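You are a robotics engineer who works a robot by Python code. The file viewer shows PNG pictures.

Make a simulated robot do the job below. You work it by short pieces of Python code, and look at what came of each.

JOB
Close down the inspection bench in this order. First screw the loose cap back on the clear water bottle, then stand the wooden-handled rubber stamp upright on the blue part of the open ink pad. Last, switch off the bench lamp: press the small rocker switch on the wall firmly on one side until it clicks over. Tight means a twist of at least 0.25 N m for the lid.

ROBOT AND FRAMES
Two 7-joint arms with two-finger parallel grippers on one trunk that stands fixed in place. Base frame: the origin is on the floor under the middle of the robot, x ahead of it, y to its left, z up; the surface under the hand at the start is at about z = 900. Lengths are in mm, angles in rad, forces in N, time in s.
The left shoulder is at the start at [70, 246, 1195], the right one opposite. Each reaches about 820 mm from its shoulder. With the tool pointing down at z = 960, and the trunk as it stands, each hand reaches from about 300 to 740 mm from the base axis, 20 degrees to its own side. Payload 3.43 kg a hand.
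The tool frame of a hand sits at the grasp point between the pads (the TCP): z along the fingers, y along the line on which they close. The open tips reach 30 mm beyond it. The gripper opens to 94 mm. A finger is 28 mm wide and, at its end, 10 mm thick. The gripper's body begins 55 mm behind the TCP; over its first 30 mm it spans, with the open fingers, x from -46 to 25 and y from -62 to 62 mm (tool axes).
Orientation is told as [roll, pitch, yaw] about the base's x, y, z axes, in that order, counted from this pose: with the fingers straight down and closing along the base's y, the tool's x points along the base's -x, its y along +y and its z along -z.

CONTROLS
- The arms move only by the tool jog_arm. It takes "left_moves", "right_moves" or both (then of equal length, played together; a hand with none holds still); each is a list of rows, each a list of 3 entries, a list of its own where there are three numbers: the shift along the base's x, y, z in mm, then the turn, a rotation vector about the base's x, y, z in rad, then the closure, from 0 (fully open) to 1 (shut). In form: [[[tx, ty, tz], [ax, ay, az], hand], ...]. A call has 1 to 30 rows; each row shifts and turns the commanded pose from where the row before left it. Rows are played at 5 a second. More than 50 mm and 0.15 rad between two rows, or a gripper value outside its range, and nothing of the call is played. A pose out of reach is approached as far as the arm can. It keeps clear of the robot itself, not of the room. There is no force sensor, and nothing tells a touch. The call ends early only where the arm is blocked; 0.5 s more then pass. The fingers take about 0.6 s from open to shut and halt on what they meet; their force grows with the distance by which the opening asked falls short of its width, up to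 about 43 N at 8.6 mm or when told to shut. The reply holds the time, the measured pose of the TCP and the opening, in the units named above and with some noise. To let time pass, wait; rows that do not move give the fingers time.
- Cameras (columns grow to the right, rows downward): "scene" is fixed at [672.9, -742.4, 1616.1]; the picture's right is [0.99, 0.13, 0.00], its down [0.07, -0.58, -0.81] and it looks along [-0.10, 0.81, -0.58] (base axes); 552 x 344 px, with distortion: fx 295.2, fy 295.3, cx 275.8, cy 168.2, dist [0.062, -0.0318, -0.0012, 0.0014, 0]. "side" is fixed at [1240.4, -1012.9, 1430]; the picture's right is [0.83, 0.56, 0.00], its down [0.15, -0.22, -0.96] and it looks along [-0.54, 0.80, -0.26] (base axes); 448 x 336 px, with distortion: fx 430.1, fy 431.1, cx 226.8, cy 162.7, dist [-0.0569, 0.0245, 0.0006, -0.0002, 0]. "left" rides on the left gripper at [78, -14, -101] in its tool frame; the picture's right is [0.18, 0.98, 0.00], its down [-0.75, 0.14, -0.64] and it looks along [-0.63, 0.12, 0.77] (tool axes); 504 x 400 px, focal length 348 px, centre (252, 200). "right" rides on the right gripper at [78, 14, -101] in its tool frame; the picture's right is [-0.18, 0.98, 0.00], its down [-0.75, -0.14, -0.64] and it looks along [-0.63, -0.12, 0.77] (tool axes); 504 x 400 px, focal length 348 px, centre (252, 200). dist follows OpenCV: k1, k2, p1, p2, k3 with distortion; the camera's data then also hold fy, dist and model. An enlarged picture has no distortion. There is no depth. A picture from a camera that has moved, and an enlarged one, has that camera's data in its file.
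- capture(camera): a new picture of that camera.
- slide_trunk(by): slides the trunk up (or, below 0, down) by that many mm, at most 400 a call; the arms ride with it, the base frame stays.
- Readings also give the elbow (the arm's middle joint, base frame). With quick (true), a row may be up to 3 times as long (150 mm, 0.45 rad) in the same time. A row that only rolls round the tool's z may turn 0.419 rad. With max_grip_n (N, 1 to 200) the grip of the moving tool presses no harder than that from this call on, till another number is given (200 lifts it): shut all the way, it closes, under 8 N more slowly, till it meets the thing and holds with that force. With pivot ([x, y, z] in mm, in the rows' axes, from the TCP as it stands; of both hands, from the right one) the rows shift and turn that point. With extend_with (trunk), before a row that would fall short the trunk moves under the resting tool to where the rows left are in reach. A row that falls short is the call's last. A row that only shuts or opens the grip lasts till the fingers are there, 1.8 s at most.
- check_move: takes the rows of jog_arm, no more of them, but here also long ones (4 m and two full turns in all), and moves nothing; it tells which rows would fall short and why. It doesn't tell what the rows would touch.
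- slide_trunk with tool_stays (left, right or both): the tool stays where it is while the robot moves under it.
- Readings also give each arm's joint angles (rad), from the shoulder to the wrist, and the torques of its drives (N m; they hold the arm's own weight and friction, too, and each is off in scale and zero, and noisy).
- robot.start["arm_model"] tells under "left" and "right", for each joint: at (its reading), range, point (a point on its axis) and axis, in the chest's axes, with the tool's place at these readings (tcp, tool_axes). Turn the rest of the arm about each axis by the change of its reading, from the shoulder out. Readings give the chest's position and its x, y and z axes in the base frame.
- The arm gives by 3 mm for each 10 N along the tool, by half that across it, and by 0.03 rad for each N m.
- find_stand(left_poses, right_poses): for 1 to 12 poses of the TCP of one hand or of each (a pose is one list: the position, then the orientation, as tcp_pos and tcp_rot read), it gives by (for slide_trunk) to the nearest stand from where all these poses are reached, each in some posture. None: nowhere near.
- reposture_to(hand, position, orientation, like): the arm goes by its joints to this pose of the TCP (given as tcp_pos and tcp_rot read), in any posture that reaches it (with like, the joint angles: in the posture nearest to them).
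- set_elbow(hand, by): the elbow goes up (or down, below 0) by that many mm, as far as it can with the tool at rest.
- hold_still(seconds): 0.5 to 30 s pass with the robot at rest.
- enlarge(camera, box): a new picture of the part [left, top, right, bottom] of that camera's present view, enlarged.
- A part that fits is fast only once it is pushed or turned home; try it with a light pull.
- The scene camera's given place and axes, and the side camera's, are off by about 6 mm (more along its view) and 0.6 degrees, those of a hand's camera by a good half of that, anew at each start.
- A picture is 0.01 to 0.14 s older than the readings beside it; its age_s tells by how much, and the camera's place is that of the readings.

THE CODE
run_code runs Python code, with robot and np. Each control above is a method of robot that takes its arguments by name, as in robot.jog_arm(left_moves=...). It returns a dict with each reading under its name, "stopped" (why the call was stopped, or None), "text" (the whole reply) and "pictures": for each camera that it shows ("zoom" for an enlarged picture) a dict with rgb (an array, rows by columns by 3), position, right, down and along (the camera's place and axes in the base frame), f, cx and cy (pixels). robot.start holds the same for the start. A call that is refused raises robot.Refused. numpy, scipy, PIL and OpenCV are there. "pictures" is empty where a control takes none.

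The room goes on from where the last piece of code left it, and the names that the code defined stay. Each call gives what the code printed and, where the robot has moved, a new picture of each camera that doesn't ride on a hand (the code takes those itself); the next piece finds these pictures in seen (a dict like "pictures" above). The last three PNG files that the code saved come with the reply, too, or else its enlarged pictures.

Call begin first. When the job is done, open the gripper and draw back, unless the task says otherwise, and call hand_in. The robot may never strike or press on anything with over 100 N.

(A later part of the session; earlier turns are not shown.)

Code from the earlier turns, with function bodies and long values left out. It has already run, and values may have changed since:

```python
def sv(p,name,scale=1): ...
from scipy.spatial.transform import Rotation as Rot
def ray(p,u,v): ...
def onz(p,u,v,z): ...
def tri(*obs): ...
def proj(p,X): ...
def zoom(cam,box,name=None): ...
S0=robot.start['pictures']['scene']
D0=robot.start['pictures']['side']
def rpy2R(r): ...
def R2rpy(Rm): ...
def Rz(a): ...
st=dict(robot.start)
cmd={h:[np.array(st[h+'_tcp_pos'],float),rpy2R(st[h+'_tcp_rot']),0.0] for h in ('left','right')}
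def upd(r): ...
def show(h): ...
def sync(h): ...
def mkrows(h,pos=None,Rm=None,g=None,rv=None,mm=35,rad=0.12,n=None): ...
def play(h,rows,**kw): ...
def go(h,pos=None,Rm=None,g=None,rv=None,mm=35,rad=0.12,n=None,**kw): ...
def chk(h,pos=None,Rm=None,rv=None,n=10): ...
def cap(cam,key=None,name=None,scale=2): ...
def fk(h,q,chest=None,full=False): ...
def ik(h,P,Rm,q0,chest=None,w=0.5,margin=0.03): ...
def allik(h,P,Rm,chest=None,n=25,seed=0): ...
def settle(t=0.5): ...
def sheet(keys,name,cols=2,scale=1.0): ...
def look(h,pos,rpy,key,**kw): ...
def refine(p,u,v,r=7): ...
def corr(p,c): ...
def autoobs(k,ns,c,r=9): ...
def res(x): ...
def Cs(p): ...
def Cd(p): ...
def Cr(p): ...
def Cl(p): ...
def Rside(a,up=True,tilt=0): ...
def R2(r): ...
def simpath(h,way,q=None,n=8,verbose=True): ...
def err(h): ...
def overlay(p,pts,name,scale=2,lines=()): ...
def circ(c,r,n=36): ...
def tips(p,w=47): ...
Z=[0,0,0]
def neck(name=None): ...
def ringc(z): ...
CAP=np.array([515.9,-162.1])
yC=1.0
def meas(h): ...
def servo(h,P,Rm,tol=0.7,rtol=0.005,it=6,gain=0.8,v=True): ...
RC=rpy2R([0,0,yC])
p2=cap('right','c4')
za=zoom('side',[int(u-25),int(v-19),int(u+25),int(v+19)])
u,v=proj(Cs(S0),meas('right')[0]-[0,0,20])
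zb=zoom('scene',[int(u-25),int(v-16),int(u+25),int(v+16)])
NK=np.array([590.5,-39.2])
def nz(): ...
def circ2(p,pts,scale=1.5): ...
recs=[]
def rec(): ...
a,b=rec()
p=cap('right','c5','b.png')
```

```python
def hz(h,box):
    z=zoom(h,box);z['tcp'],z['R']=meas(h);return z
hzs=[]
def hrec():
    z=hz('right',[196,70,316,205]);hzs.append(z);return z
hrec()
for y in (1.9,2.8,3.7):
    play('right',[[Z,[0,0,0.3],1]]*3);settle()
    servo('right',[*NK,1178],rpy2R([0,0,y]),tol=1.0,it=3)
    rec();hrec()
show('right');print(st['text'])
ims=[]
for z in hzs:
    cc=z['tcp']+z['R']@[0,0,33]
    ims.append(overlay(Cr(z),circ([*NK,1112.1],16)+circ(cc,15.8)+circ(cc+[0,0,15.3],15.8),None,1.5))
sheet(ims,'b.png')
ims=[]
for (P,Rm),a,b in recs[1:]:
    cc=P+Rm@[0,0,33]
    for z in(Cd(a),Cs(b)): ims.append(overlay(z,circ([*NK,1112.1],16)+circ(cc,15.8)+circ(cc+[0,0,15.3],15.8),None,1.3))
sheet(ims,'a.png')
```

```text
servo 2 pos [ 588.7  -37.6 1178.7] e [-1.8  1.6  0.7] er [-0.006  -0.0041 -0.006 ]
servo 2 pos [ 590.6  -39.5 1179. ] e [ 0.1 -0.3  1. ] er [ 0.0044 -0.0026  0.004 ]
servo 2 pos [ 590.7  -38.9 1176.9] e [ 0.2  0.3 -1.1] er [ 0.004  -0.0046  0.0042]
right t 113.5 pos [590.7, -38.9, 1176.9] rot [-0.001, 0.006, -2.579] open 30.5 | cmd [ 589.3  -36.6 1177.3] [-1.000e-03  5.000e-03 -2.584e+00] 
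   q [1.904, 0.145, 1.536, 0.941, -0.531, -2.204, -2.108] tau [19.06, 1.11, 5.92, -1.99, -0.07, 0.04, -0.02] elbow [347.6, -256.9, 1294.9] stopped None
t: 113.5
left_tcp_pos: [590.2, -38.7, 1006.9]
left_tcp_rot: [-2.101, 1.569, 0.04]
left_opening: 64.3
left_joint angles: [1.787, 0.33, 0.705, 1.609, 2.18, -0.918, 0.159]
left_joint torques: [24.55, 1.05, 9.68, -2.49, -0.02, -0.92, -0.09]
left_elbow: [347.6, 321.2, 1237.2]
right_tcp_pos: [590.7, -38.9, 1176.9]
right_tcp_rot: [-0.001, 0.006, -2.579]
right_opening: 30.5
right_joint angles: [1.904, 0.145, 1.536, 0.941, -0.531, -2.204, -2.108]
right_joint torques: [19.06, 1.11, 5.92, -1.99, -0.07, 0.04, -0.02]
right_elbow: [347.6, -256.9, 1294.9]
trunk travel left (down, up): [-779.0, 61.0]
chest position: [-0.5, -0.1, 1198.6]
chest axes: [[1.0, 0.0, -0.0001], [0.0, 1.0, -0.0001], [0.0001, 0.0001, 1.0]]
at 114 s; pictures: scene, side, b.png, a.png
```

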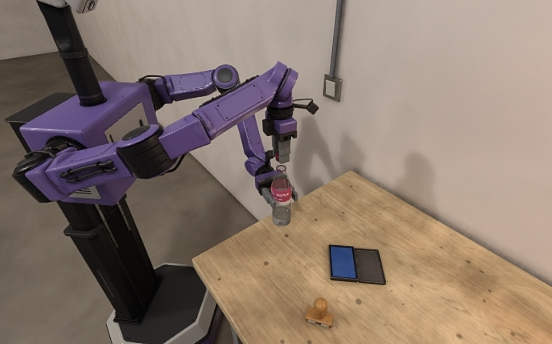

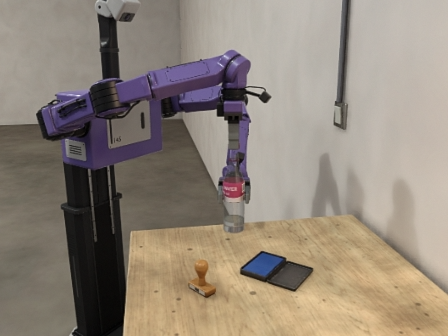

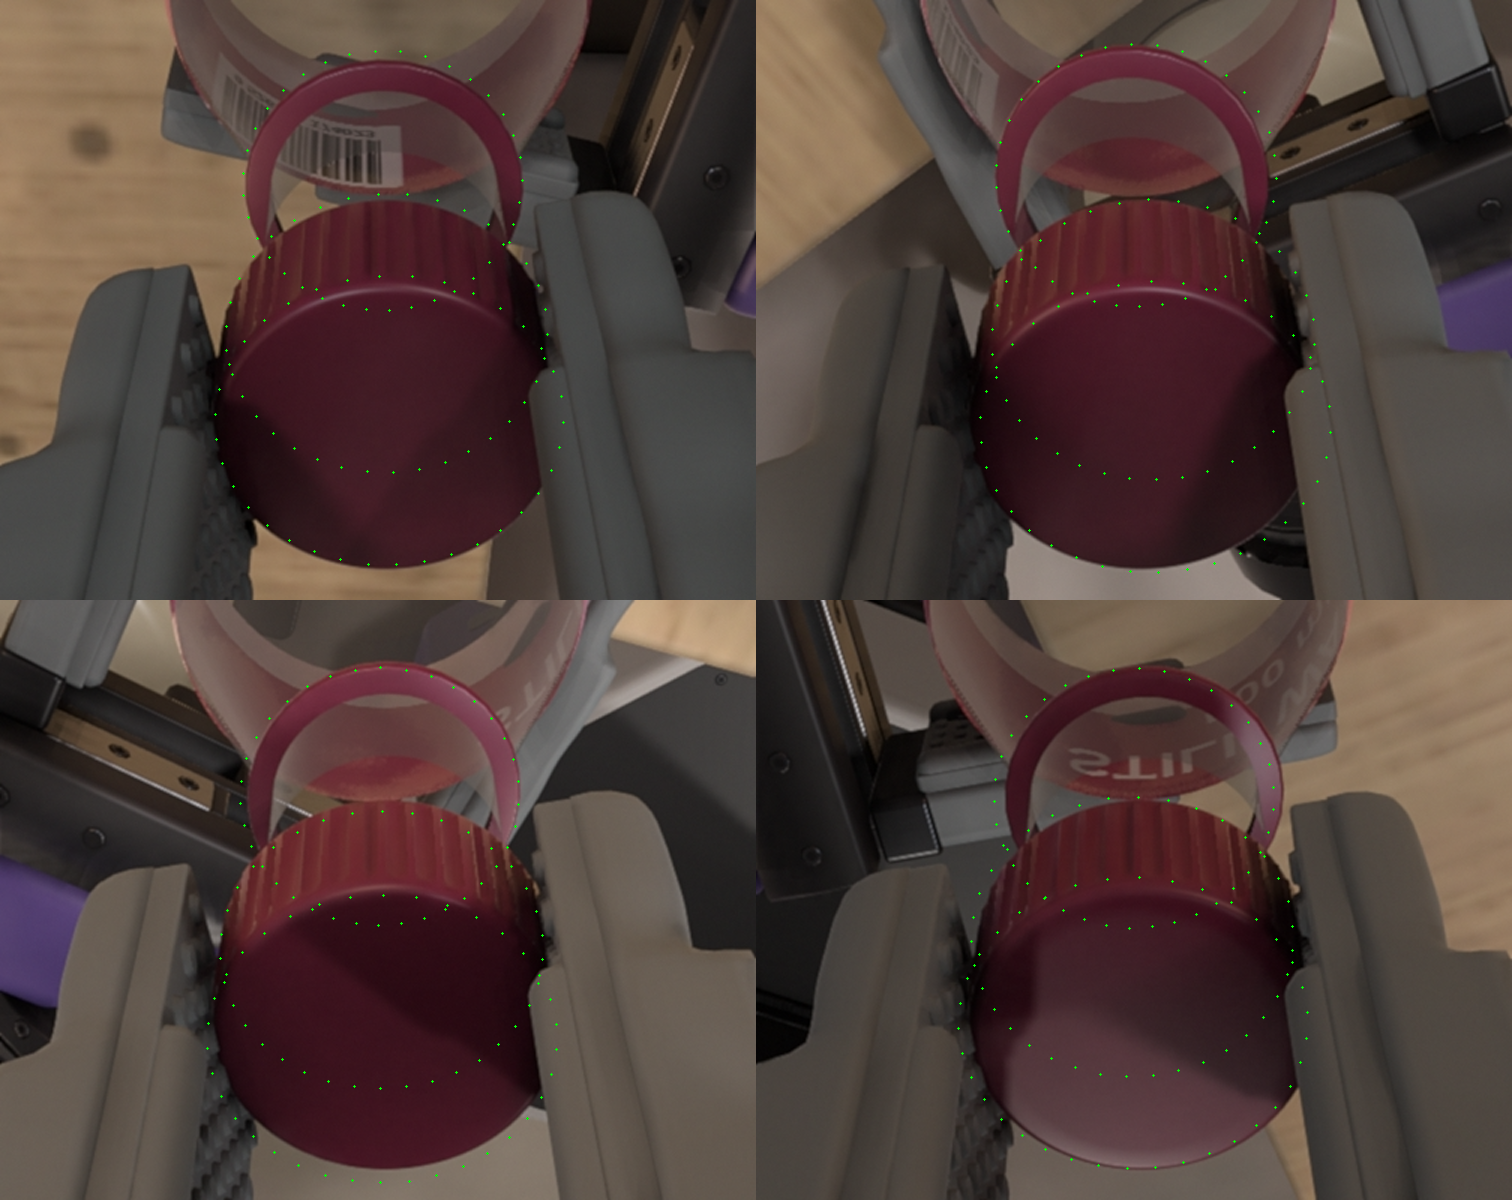

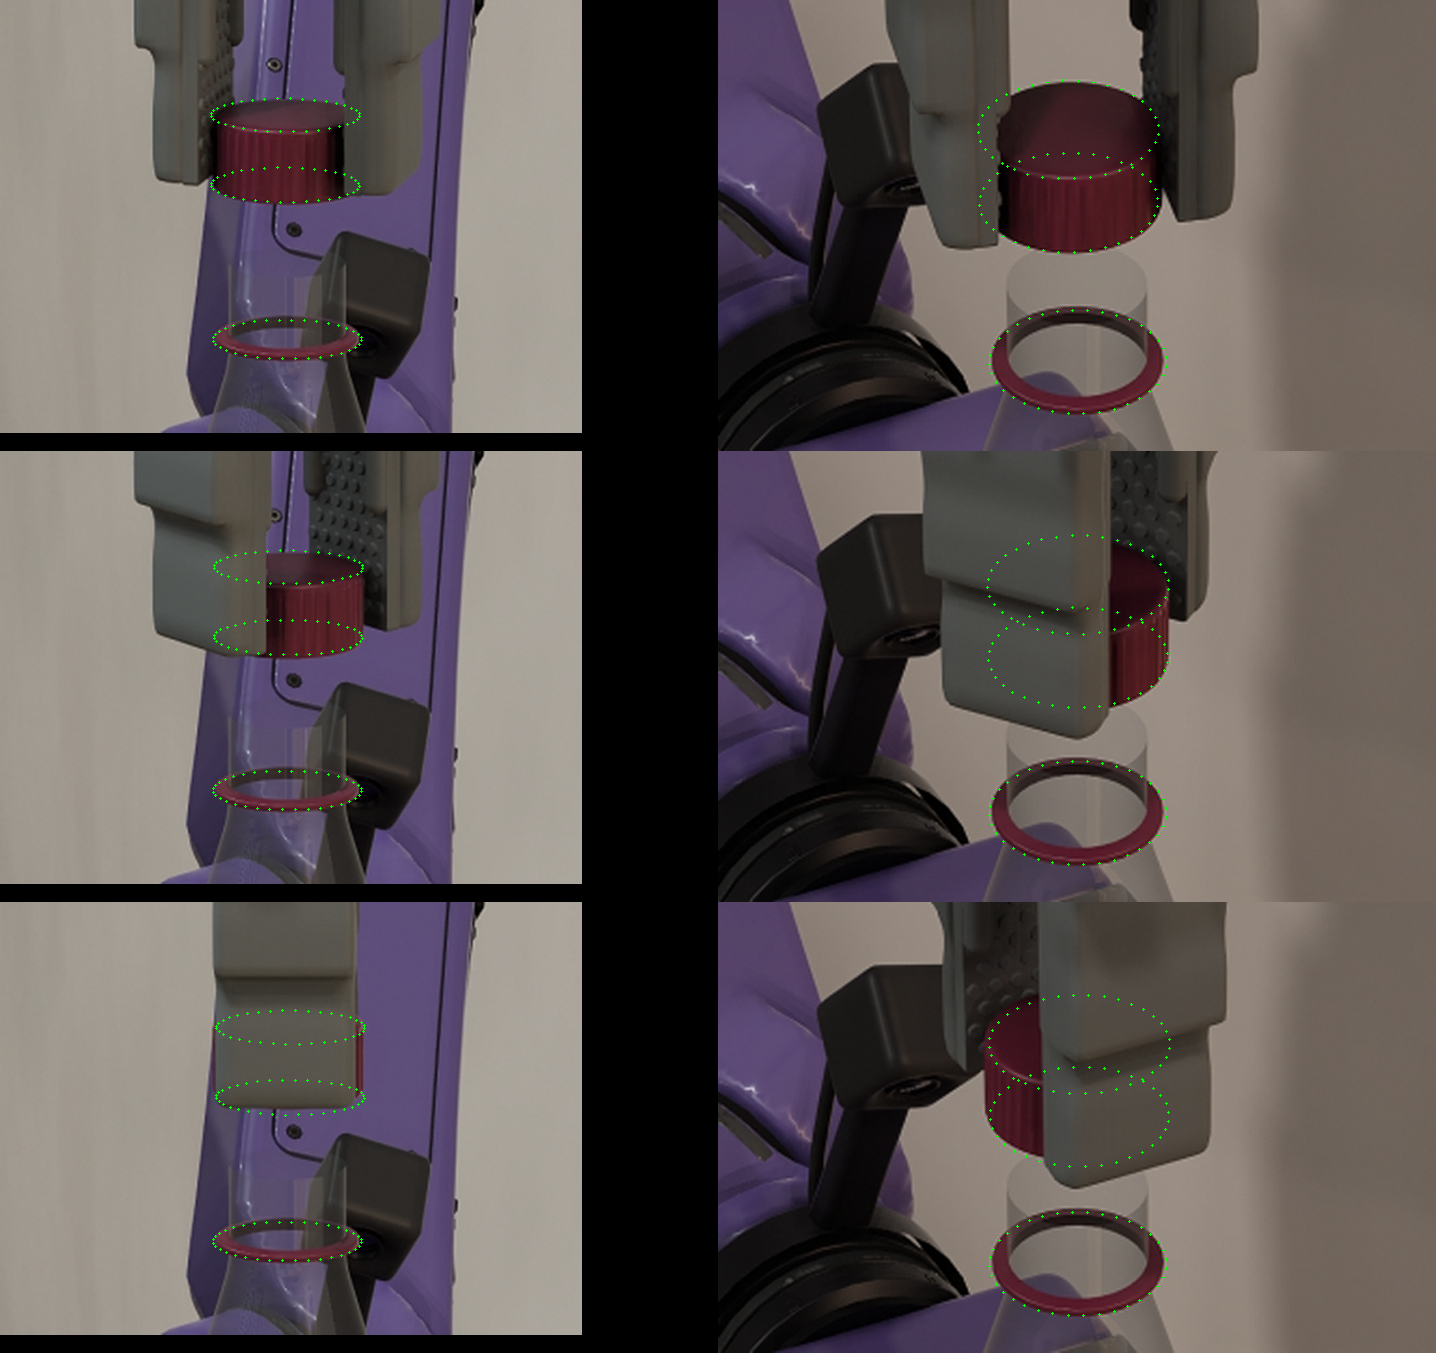

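```python
NK=np.array([590.3,-38.8]);RS=rpy2R([0,0,3.7])
servo('right',[*NK,1166],RS,tol=0.6,it=6)
def line(h='right'):
    p,r=meas(h);print('t',st['t'],'p',p,'cmd-p',np.round(cmd[h][0]-p,1),'rot',st[h+'_tcp_rot'],'dyaw',round(Rot.from_matrix(cmd[h][1]@r.T).as_rotvec()[2],3),'tau',st[h+'_joint torques'],'o',st[h+'_opening'],'L',st['left_tcp_pos'])
line()
def shots(name='a.png'):
    a,b=nz();z=hz('right',[176,70,336,205]);P,Rm=meas('right');cc=P+Rm@[0,0,33]
    sheet([overlay(Cd(a),circ([*NK,1112.1],16),None,1.3),overlay(Cs(b),circ([*NK,1112.1],16),None,1.3),overlay(z,[],None,1.1)],name)
    return a,b,z
for i in range(3):
    p,_=meas('right');e=np.clip(0.5*(NK-p[:2]),-0.6,0.6)
    play('right',[[[e[0],e[1],-2],Z,1]]);settle();line()
a,b,z=shots()
```

```text
servo 1 pos [ 590.2  -38.4 1166.6] e [-0.1  0.4  0.6] er [-0.0022 -0.0002 -0.0018]
t 114.8 p [ 590.2  -38.4 1166.6] cmd-p [-1.3  1.9 -0.2] rot [0.002, -0.001, -2.585] dyaw -0.003 tau [19.23, 0.59, 6.27, -2.06, -0.1, 0.02, -0.01] o 30.5 L [590.2, -38.7, 1006.9]
t 116.0 p [ 590.7  -38.1 1164.3] cmd-p [-1.7  1.4  0.1] rot [0.002, -0.001, -2.585] dyaw -0.003 tau [19.37, 1.09, 6.24, -2.0, -0.06, 0.09, -0.01] o 30.5 L [590.2, -38.7, 1006.9]
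t 117.1 p [ 589.3  -39.4 1161.7] cmd-p [-0.5  2.4  0.7] rot [0.002, -0.001, -2.585] dyaw -0.003 tau [19.4, 1.17, 6.28, -2.11, -0.1, 0.01, -0.02] o 30.5 L [590.2, -38.8, 1006.9]
t 118.1 p [ 590.6  -38.9 1160.6] cmd-p [-1.3  2.2 -0.2] rot [0.002, -0.001, -2.585] dyaw -0.003 tau [19.2, 1.22, 6.07, -2.32, -0.09, 0.04, 0.03] o 30.5 L [590.2, -38.8, 1006.9]
at 118 s; pictures: scene, side, a.png
```

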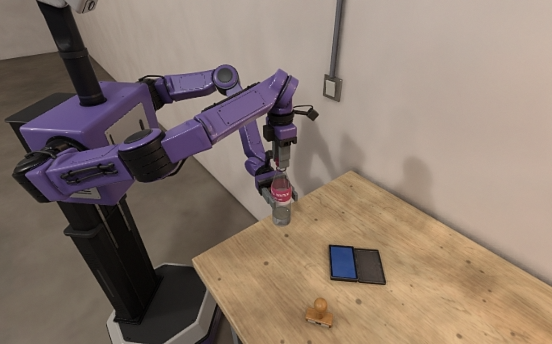

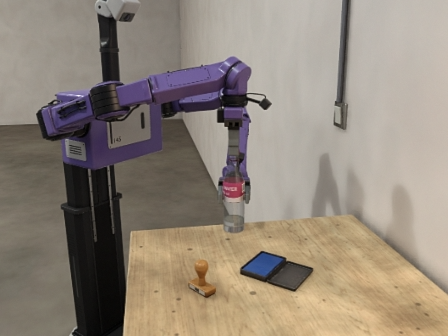

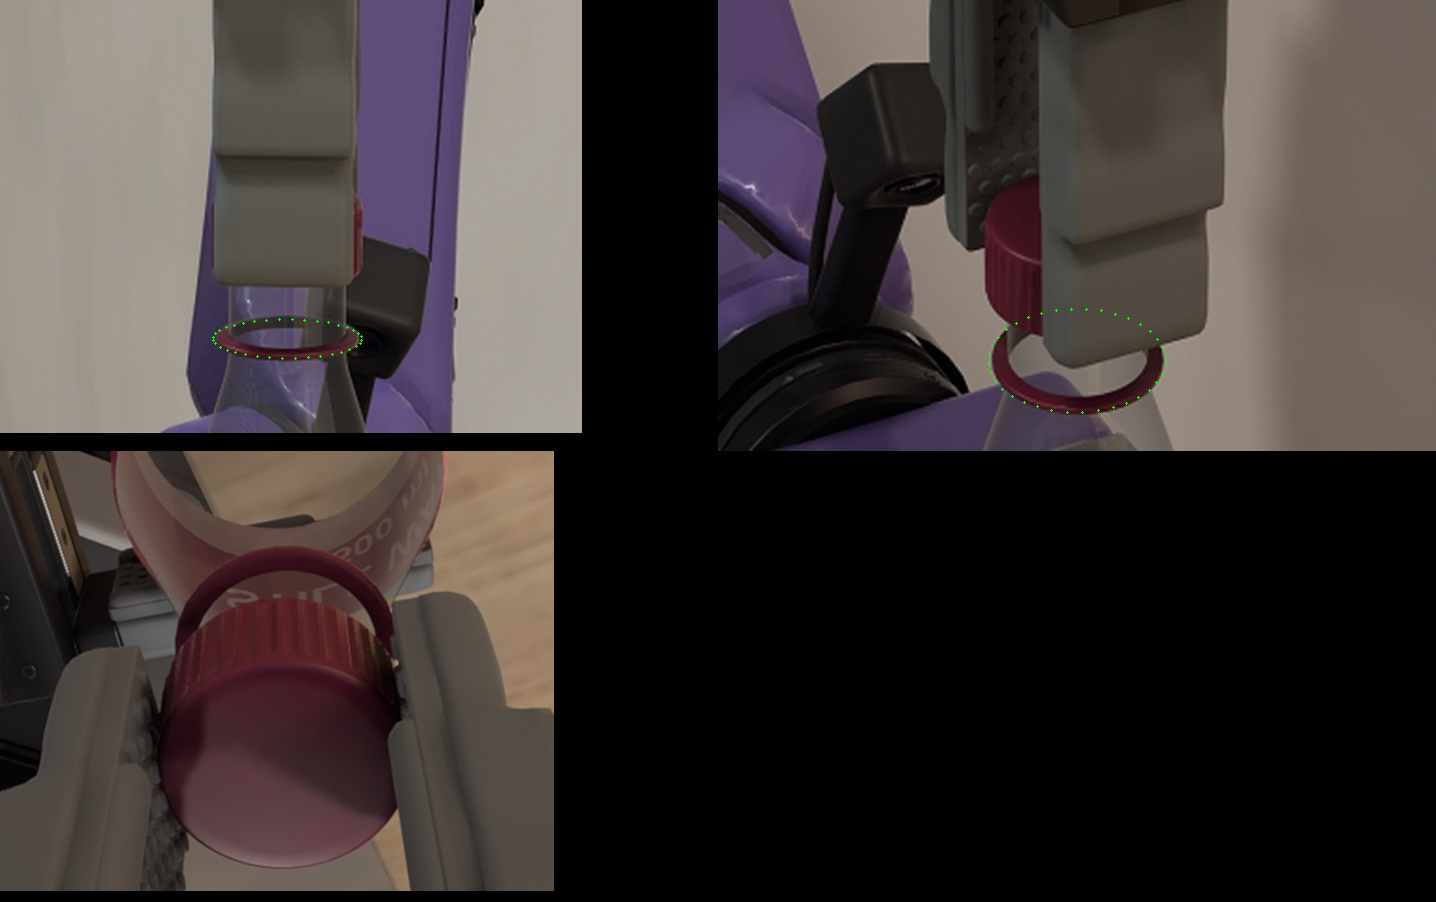

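```python
for i in range(8):
    p,_=meas('right');e=np.clip(0.3*(NK-p[:2]),-0.4,0.4)
    play('right',[[[e[0],e[1],-1.5],Z,1]]);settle();line()
    lag=cmd['right'][0][2]-meas('right')[0][2]
    if lag<-1.6 or st['right_joint torques'][0]<16.3: break
a,b,z=shots()
```

```text
t 119.1 p [ 590.5  -39.5 1159.7] cmd-p [-1.3  2.8 -0.8] rot [0.002, -0.001, -2.585] dyaw -0.003 tau [19.34, 1.21, 6.31, -1.94, -0.06, 0.03, 0.0] o 30.5 L [590.2, -38.8, 1006.9]
t 120.1 p [ 590.   -39.1 1157.2] cmd-p [-0.9  2.6  0.2] rot [0.002, -0.001, -2.585] dyaw -0.003 tau [19.13, 0.92, 6.43, -1.95, -0.01, 0.04, 0.01] o 30.5 L [590.1, -38.7, 1006.9]
t 121.1 p [ 588.4  -38.4 1156. ] cmd-p [ 0.8  2.  -0.1] rot [0.002, -0.001, -2.585] dyaw -0.003 tau [19.27, 1.27, 6.41, -1.87, -0.05, 0.03, 0.03] o 30.5 L [590.2, -38.7, 1006.9]
t 122.1 p [ 590.7  -38.5 1155.3] cmd-p [-1.1  2.  -0.9] rot [0.002, -0.001, -2.585] dyaw -0.003 tau [19.26, 1.39, 6.26, -1.8, -0.06, 0.04, 0.05] o 30.5 L [590.2, -38.8, 1006.9]
t 123.1 p [ 590.8  -38.9 1155.2] cmd-p [-1.3  2.3 -2.3] rot [0.002, -0.003, -2.585] dyaw -0.003 tau [19.21, 0.42, 6.57, -1.87, -0.07, 0.07, 0.0] o 30.5 L [590.2, -38.7, 1006.8]
at 123 s; pictures: scene, side, a.png
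```

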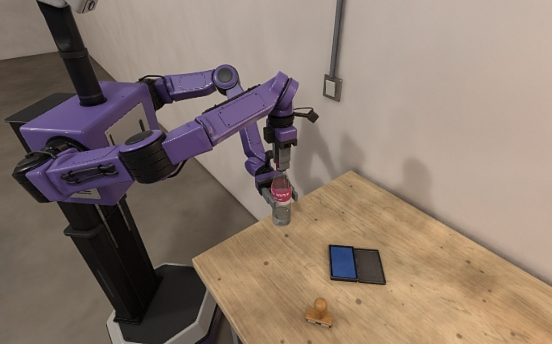

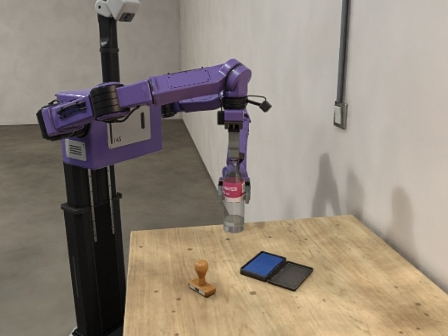

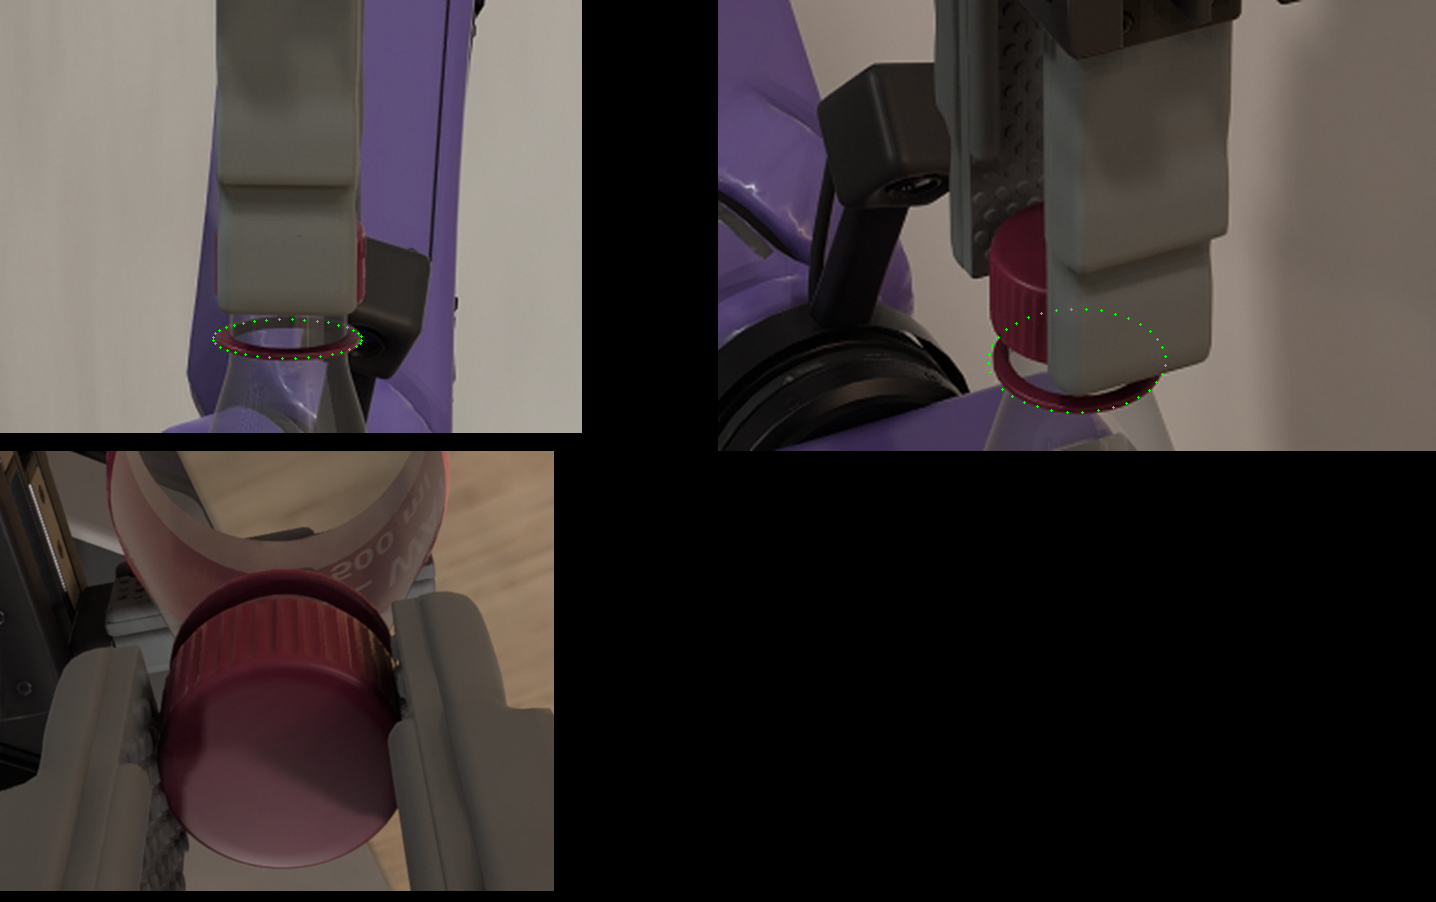

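```python
z=hz('right',[196,70,316,205])
sheet([hzs[-1],z],'a.png',scale=1.5)
a=zoom('side',[222,146,248,166]);b=zoom('scene',[267,156,295,174]);sheet([a,b],'b.png',scale=1.5)
```

```text
at 123 s; pictures: a.png, b.png
```

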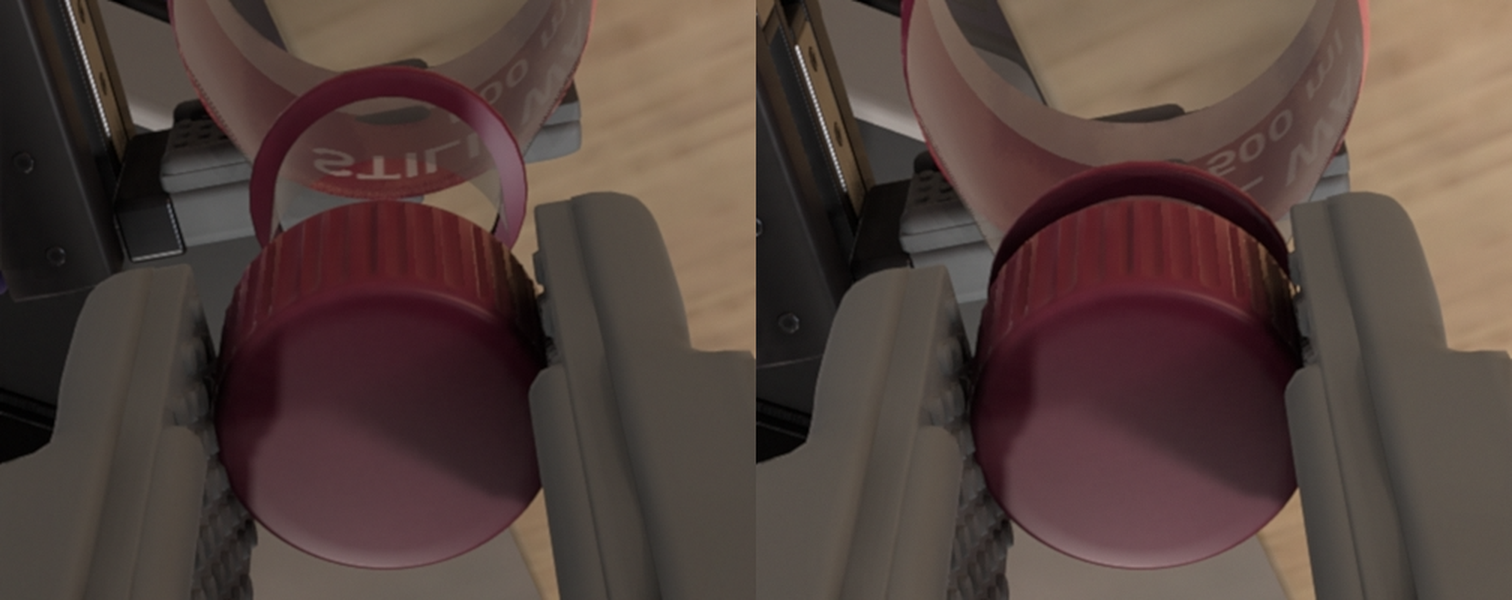

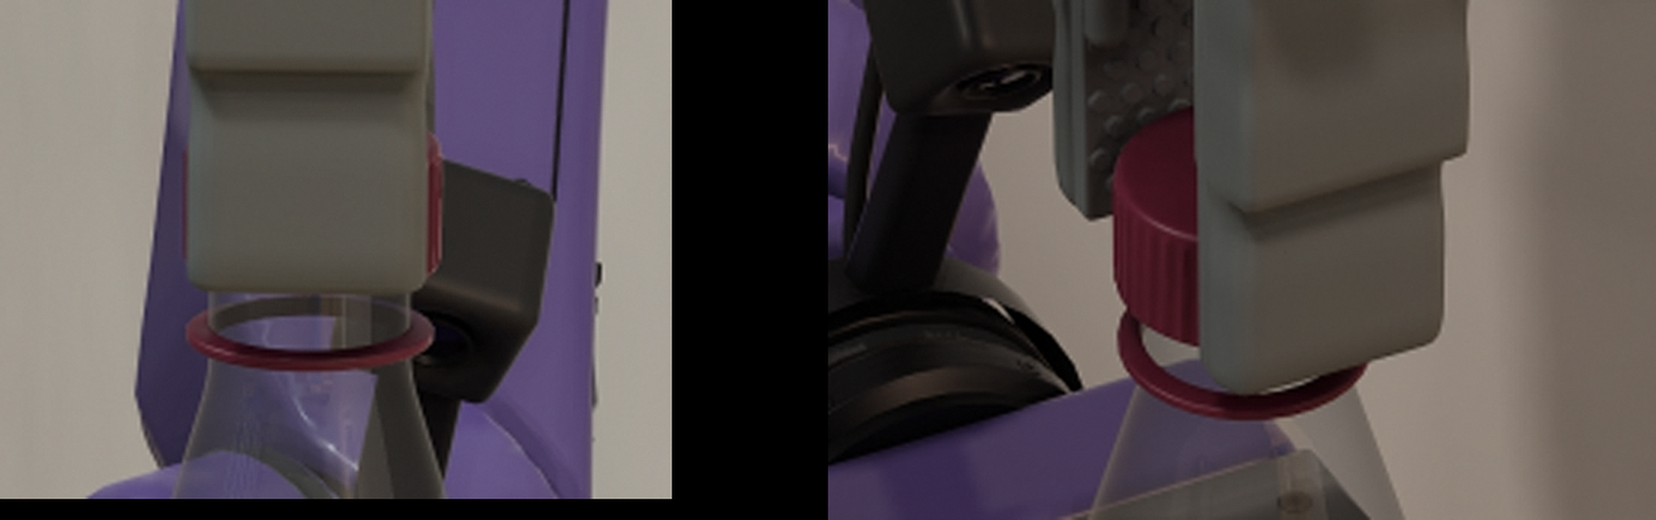

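```python
for i in range(7):
    play('right',[[[0,0,-1.0],Z,1]]);settle();line()
    lag=cmd['right'][0][2]-meas('right')[0][2]
    if lag<-3.2 or st['right_joint torques'][0]<16.0: break
a,b,z=shots()
```

```text
t 124.3 p [ 590.9  -38.3 1154.2] cmd-p [-1.4  1.7 -2.3] rot [0.002, -0.001, -2.585] dyaw -0.003 tau [19.15, 0.69, 6.31, -2.0, -0.07, 0.11, 0.01] o 30.5 L [590.2, -38.7, 1006.8]
t 125.4 p [ 590.3  -37.9 1153. ] cmd-p [-0.8  1.3 -2.1] rot [0.003, 0.001, -2.586] dyaw -0.002 tau [17.98, 0.27, 5.55, -1.73, 0.12, -0.01, 0.01] o 30.5 L [590.1, -38.7, 1006.8]
t 126.4 p [ 589.5  -38.  1153.4] cmd-p [ 0.   1.4 -3.5] rot [0.003, 0.002, -2.586] dyaw -0.002 tau [17.32, 0.24, 5.64, -1.13, 0.17, 0.07, -0.04] o 30.5 L [590.3, -37.7, 1006.7]
at 126 s; pictures: scene, side, a.png
```

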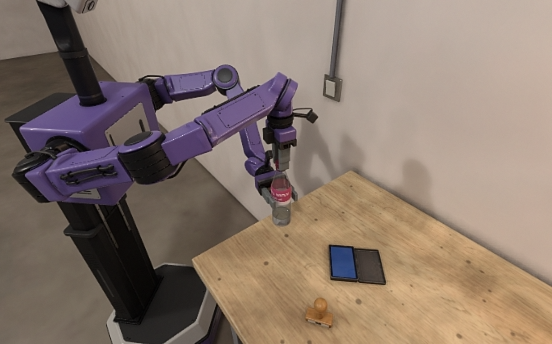

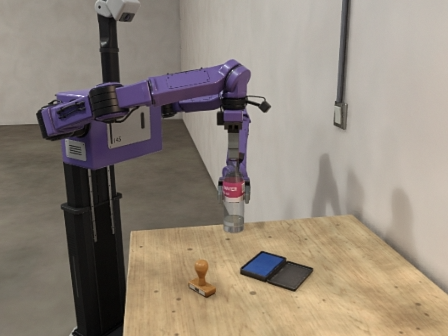

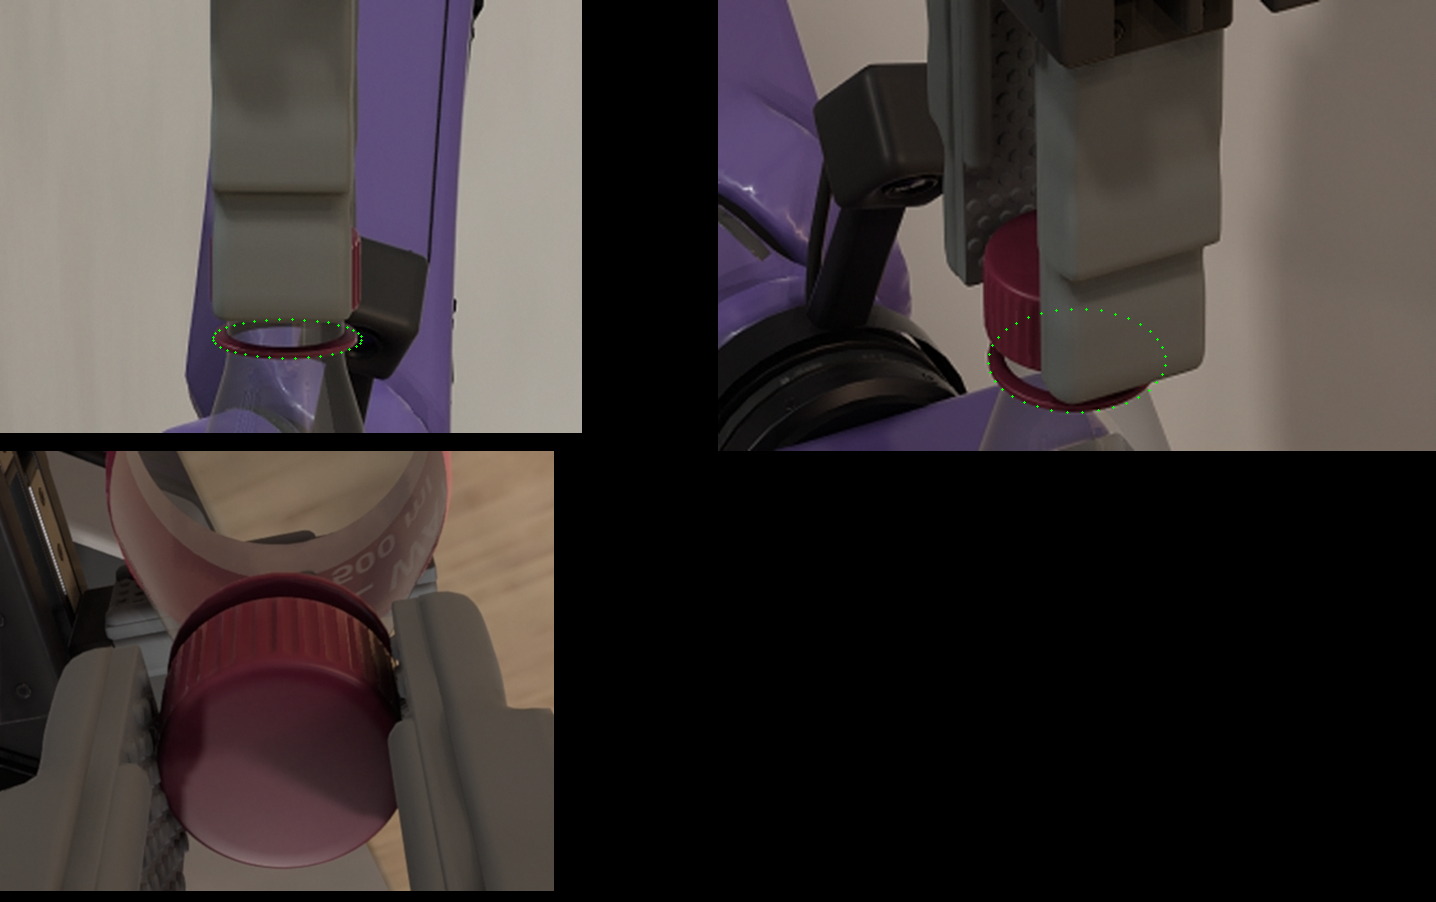

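```python
turned=0.0
def turn(da=0.45,dz=None,stop=0.2):
    global turned
    p,_=meas('right')
    f=(19.2-st['right_joint torques'][0])/0.52
    if dz is None: dz=-da*3/6.283
    n=int(np.ceil(da/0.16))
    play('right',[[[0,0,dz/n],[0,0,-da/n],1]]*n);settle();turned+=da
    print(round(turned,2),'q7',st['right_joint angles'][6],end=' ');line()
    return abs(st['right_joint torques'][6])
for i in range(5):
    if turn()>0.2: break
a,b,z=shots()
```

```text
0.45 q7 -1.717 t 127.9 p [ 589.6  -38.2 1153.2] cmd-p [-0.1  1.6 -3.5] rot [0.0, 0.002, -3.032] dyaw -0.006 tau [17.58, -0.13, 5.64, -2.04, 0.25, -0.02, 0.04] o 30.5 L [590.3, -37.8, 1006.7]
0.9 q7 -1.319 t 129.5 p [ 589.3  -39.6 1152.2] cmd-p [ 0.2  3.  -2.7] rot [-0.005, 0.0, 2.796] dyaw -0.001 tau [17.21, 0.75, 5.06, -2.59, 0.04, -0.04, 0.03] o 30.5 L [590.5, -37.9, 1006.6]
1.35 q7 -0.922 t 131.1 p [ 589.3  -39.5 1151.9] cmd-p [ 0.2  2.9 -2.6] rot [-0.003, -0.001, 2.348] dyaw -0.003 tau [17.33, 1.06, 5.05, -3.01, 0.27, 0.01, 0.05] o 30.5 L [590.4, -37.9, 1006.6]
1.8 q7 -0.541 t 132.7 p [ 590.1  -38.5 1150.8] cmd-p [-0.6  1.9 -1.7] rot [0.001, -0.003, 1.897] dyaw -0.002 tau [16.75, 1.23, 4.62, -3.83, 0.11, 0.03, -0.03] o 30.5 L [590.7, -37.9, 1006.6]
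2.25 q7 -0.141 t 134.3 p [ 590.6  -39.4 1150.8] cmd-p [-1.1  2.8 -1.9] rot [-0.001, -0.002, 1.443] dyaw 0.002 tau [15.33, 1.12, 3.72, -3.35, 0.3, -0.03, -0.01] o 30.5 L [590.4, -37.8, 1006.6]
at 134 s; pictures: scene, side, a.png
```

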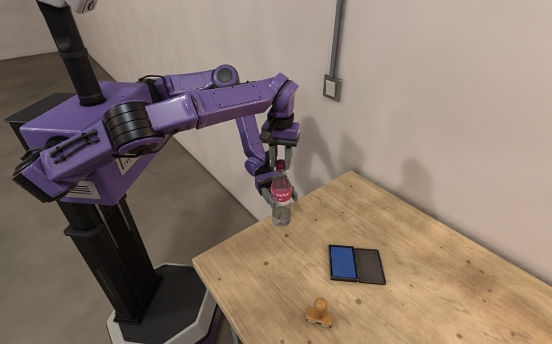

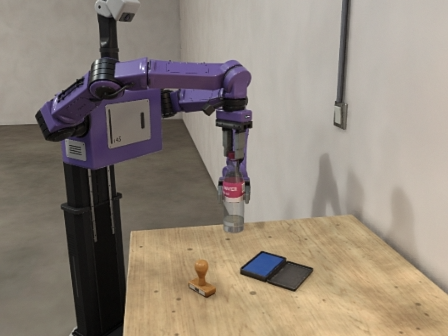

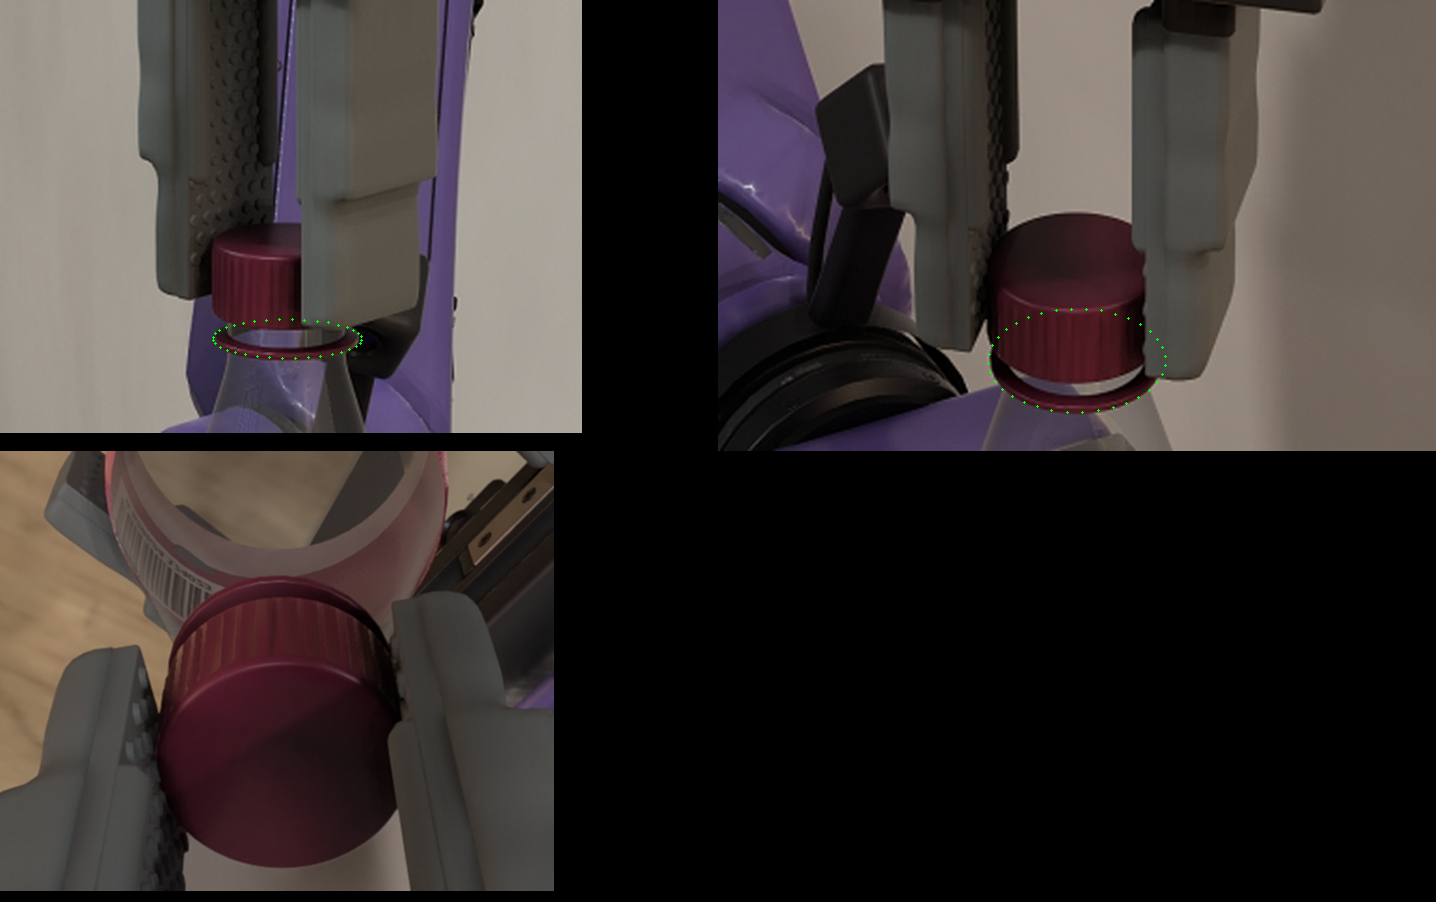

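```python
def label(): return zoom('scene',[255,180,310,215])
lab0=label()
for i in range(8):
    if st['right_joint angles'][6]>2.4: break
    if turn(0.4,dz=-0.15)>0.15: break
a,b,z=shots();sheet([lab0,label()],'b.png')
```

```text
2.65 q7 0.195 t 135.9 p [ 590.3  -39.5 1150.6] cmd-p [-0.8  2.9 -1.9] rot [-0.002, -0.004, 1.048] dyaw -0.003 tau [15.55, 1.73, 3.3, -4.39, 0.03, 0.01, 0.03] o 30.5 L [590.3, -37.9, 1006.6]
3.05 q7 0.553 t 137.4 p [ 590.7  -39.4 1150.3] cmd-p [-1.2  2.8 -1.7] rot [-0.003, -0.002, 0.648] dyaw -0.003 tau [15.35, 1.63, 3.16, -4.43, 0.23, -0.02, 0.03] o 30.5 L [590.4, -37.8, 1006.6]
3.45 q7 0.892 t 139.0 p [ 590.4  -39.2 1150.6] cmd-p [-0.9  2.6 -2.2] rot [-0.002, -0.007, 0.245] dyaw -0.0 tau [16.14, 2.35, 2.62, -5.35, -0.04, -0.02, 0.01] o 30.5 L [590.4, -37.9, 1006.6]
3.85 q7 1.243 t 140.6 p [ 590.7  -39.1 1150.4] cmd-p [-1.2  2.5 -2.1] rot [0.0, -0.006, -0.149] dyaw -0.006 tau [17.67, 3.78, 2.69, -6.58, -0.08, -0.08, -0.06] o 30.5 L [590.7, -37.8, 1006.7]
4.25 q7 1.585 t 142.3 p [ 590.6  -39.2 1150.1] cmd-p [-1.1  2.6 -2. ] rot [0.0, -0.007, -0.55] dyaw -0.005 tau [17.49, 3.81, 1.94, -6.8, -0.02, 0.01, 0.05] o 30.5 L [590.7, -37.8, 1006.7]
4.65 q7 1.927 t 144.0 p [ 590.3  -38.3 1150.9] cmd-p [-0.8  1.7 -2.9] rot [-0.002, -0.007, -0.943] dyaw -0.012 tau [17.63, 3.99, 1.43, -7.26, 0.27, 0.55, 0.44] o 30.5 L [590.6, -37.7, 1006.7]
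at 144 s; pictures: scene, side, a.png, b.png
```

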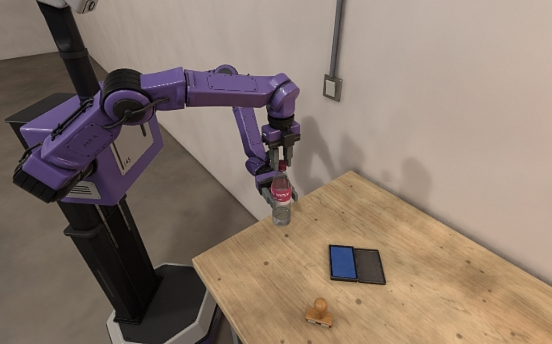

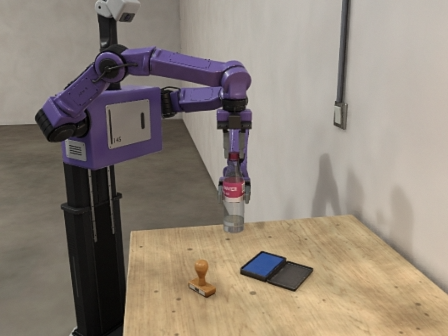

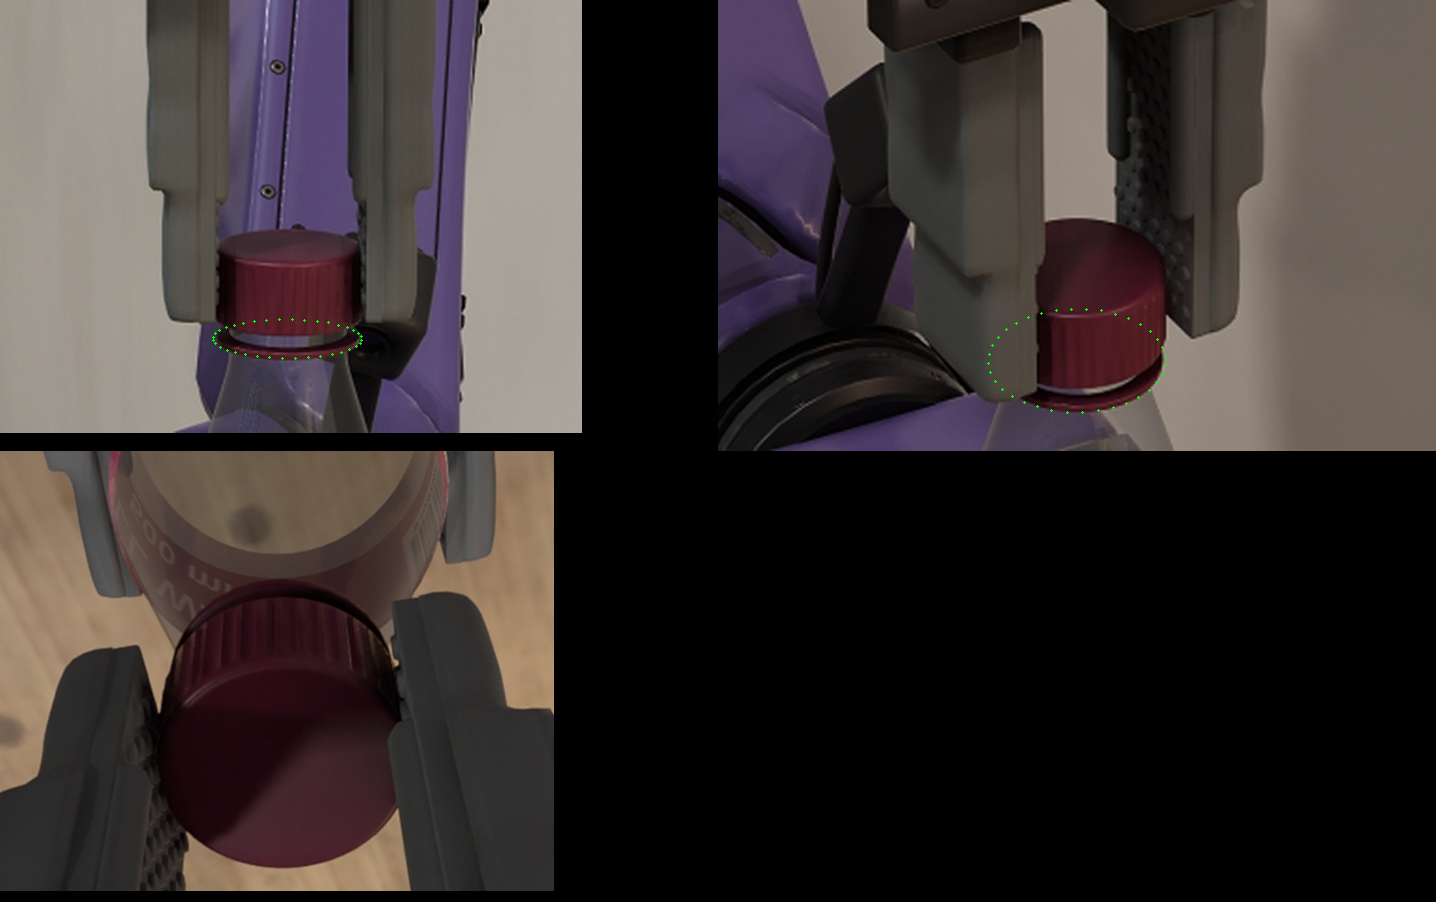

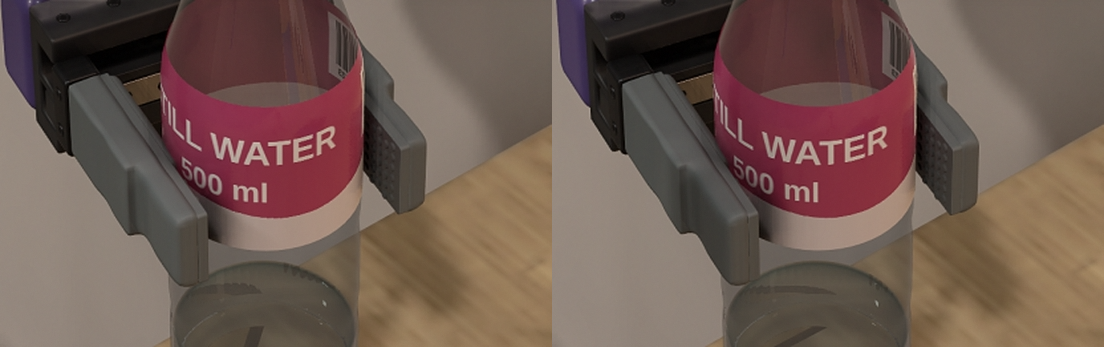

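```python
def avgtau(h,n=4):
    T=[]
    for i in range(n): settle(0.5);T.append(st[h+'_joint torques'])
    return np.round(np.mean(T,0),2)
print(avgtau('right'),st['left_joint torques'])
z0=hz('right',[196,70,316,205])
turn(0.05,dz=0);print(avgtau('right',3),st['left_joint torques'])
z1_=hz('right',[196,70,316,205])
sheet([z0,z1_],'a.png',scale=1.5);sheet([lab0,label()],'b.png')
```

```text
[17.38  3.82  1.34 -7.5   0.21  0.5   0.46] [23.88, 0.46, 9.69, -2.15, 0.0, -0.99, -0.11]
4.7 q7 1.988 t 147.2 p [ 590.4  -38.3 1150.8] cmd-p [-0.9  1.7 -2.8] rot [-0.003, -0.003, -0.99] dyaw -0.015 tau [17.63, 3.72, 1.37, -7.58, 0.16, 0.5, 0.48] o 30.5 L [590.5, -37.7, 1006.6]
[17.65  3.73  1.23 -7.38  0.12  0.5   0.49] [24.42, 0.52, 10.03, -2.32, 0.03, -1.07, -0.15]
at 149 s; pictures: scene, side, a.png, b.png
```

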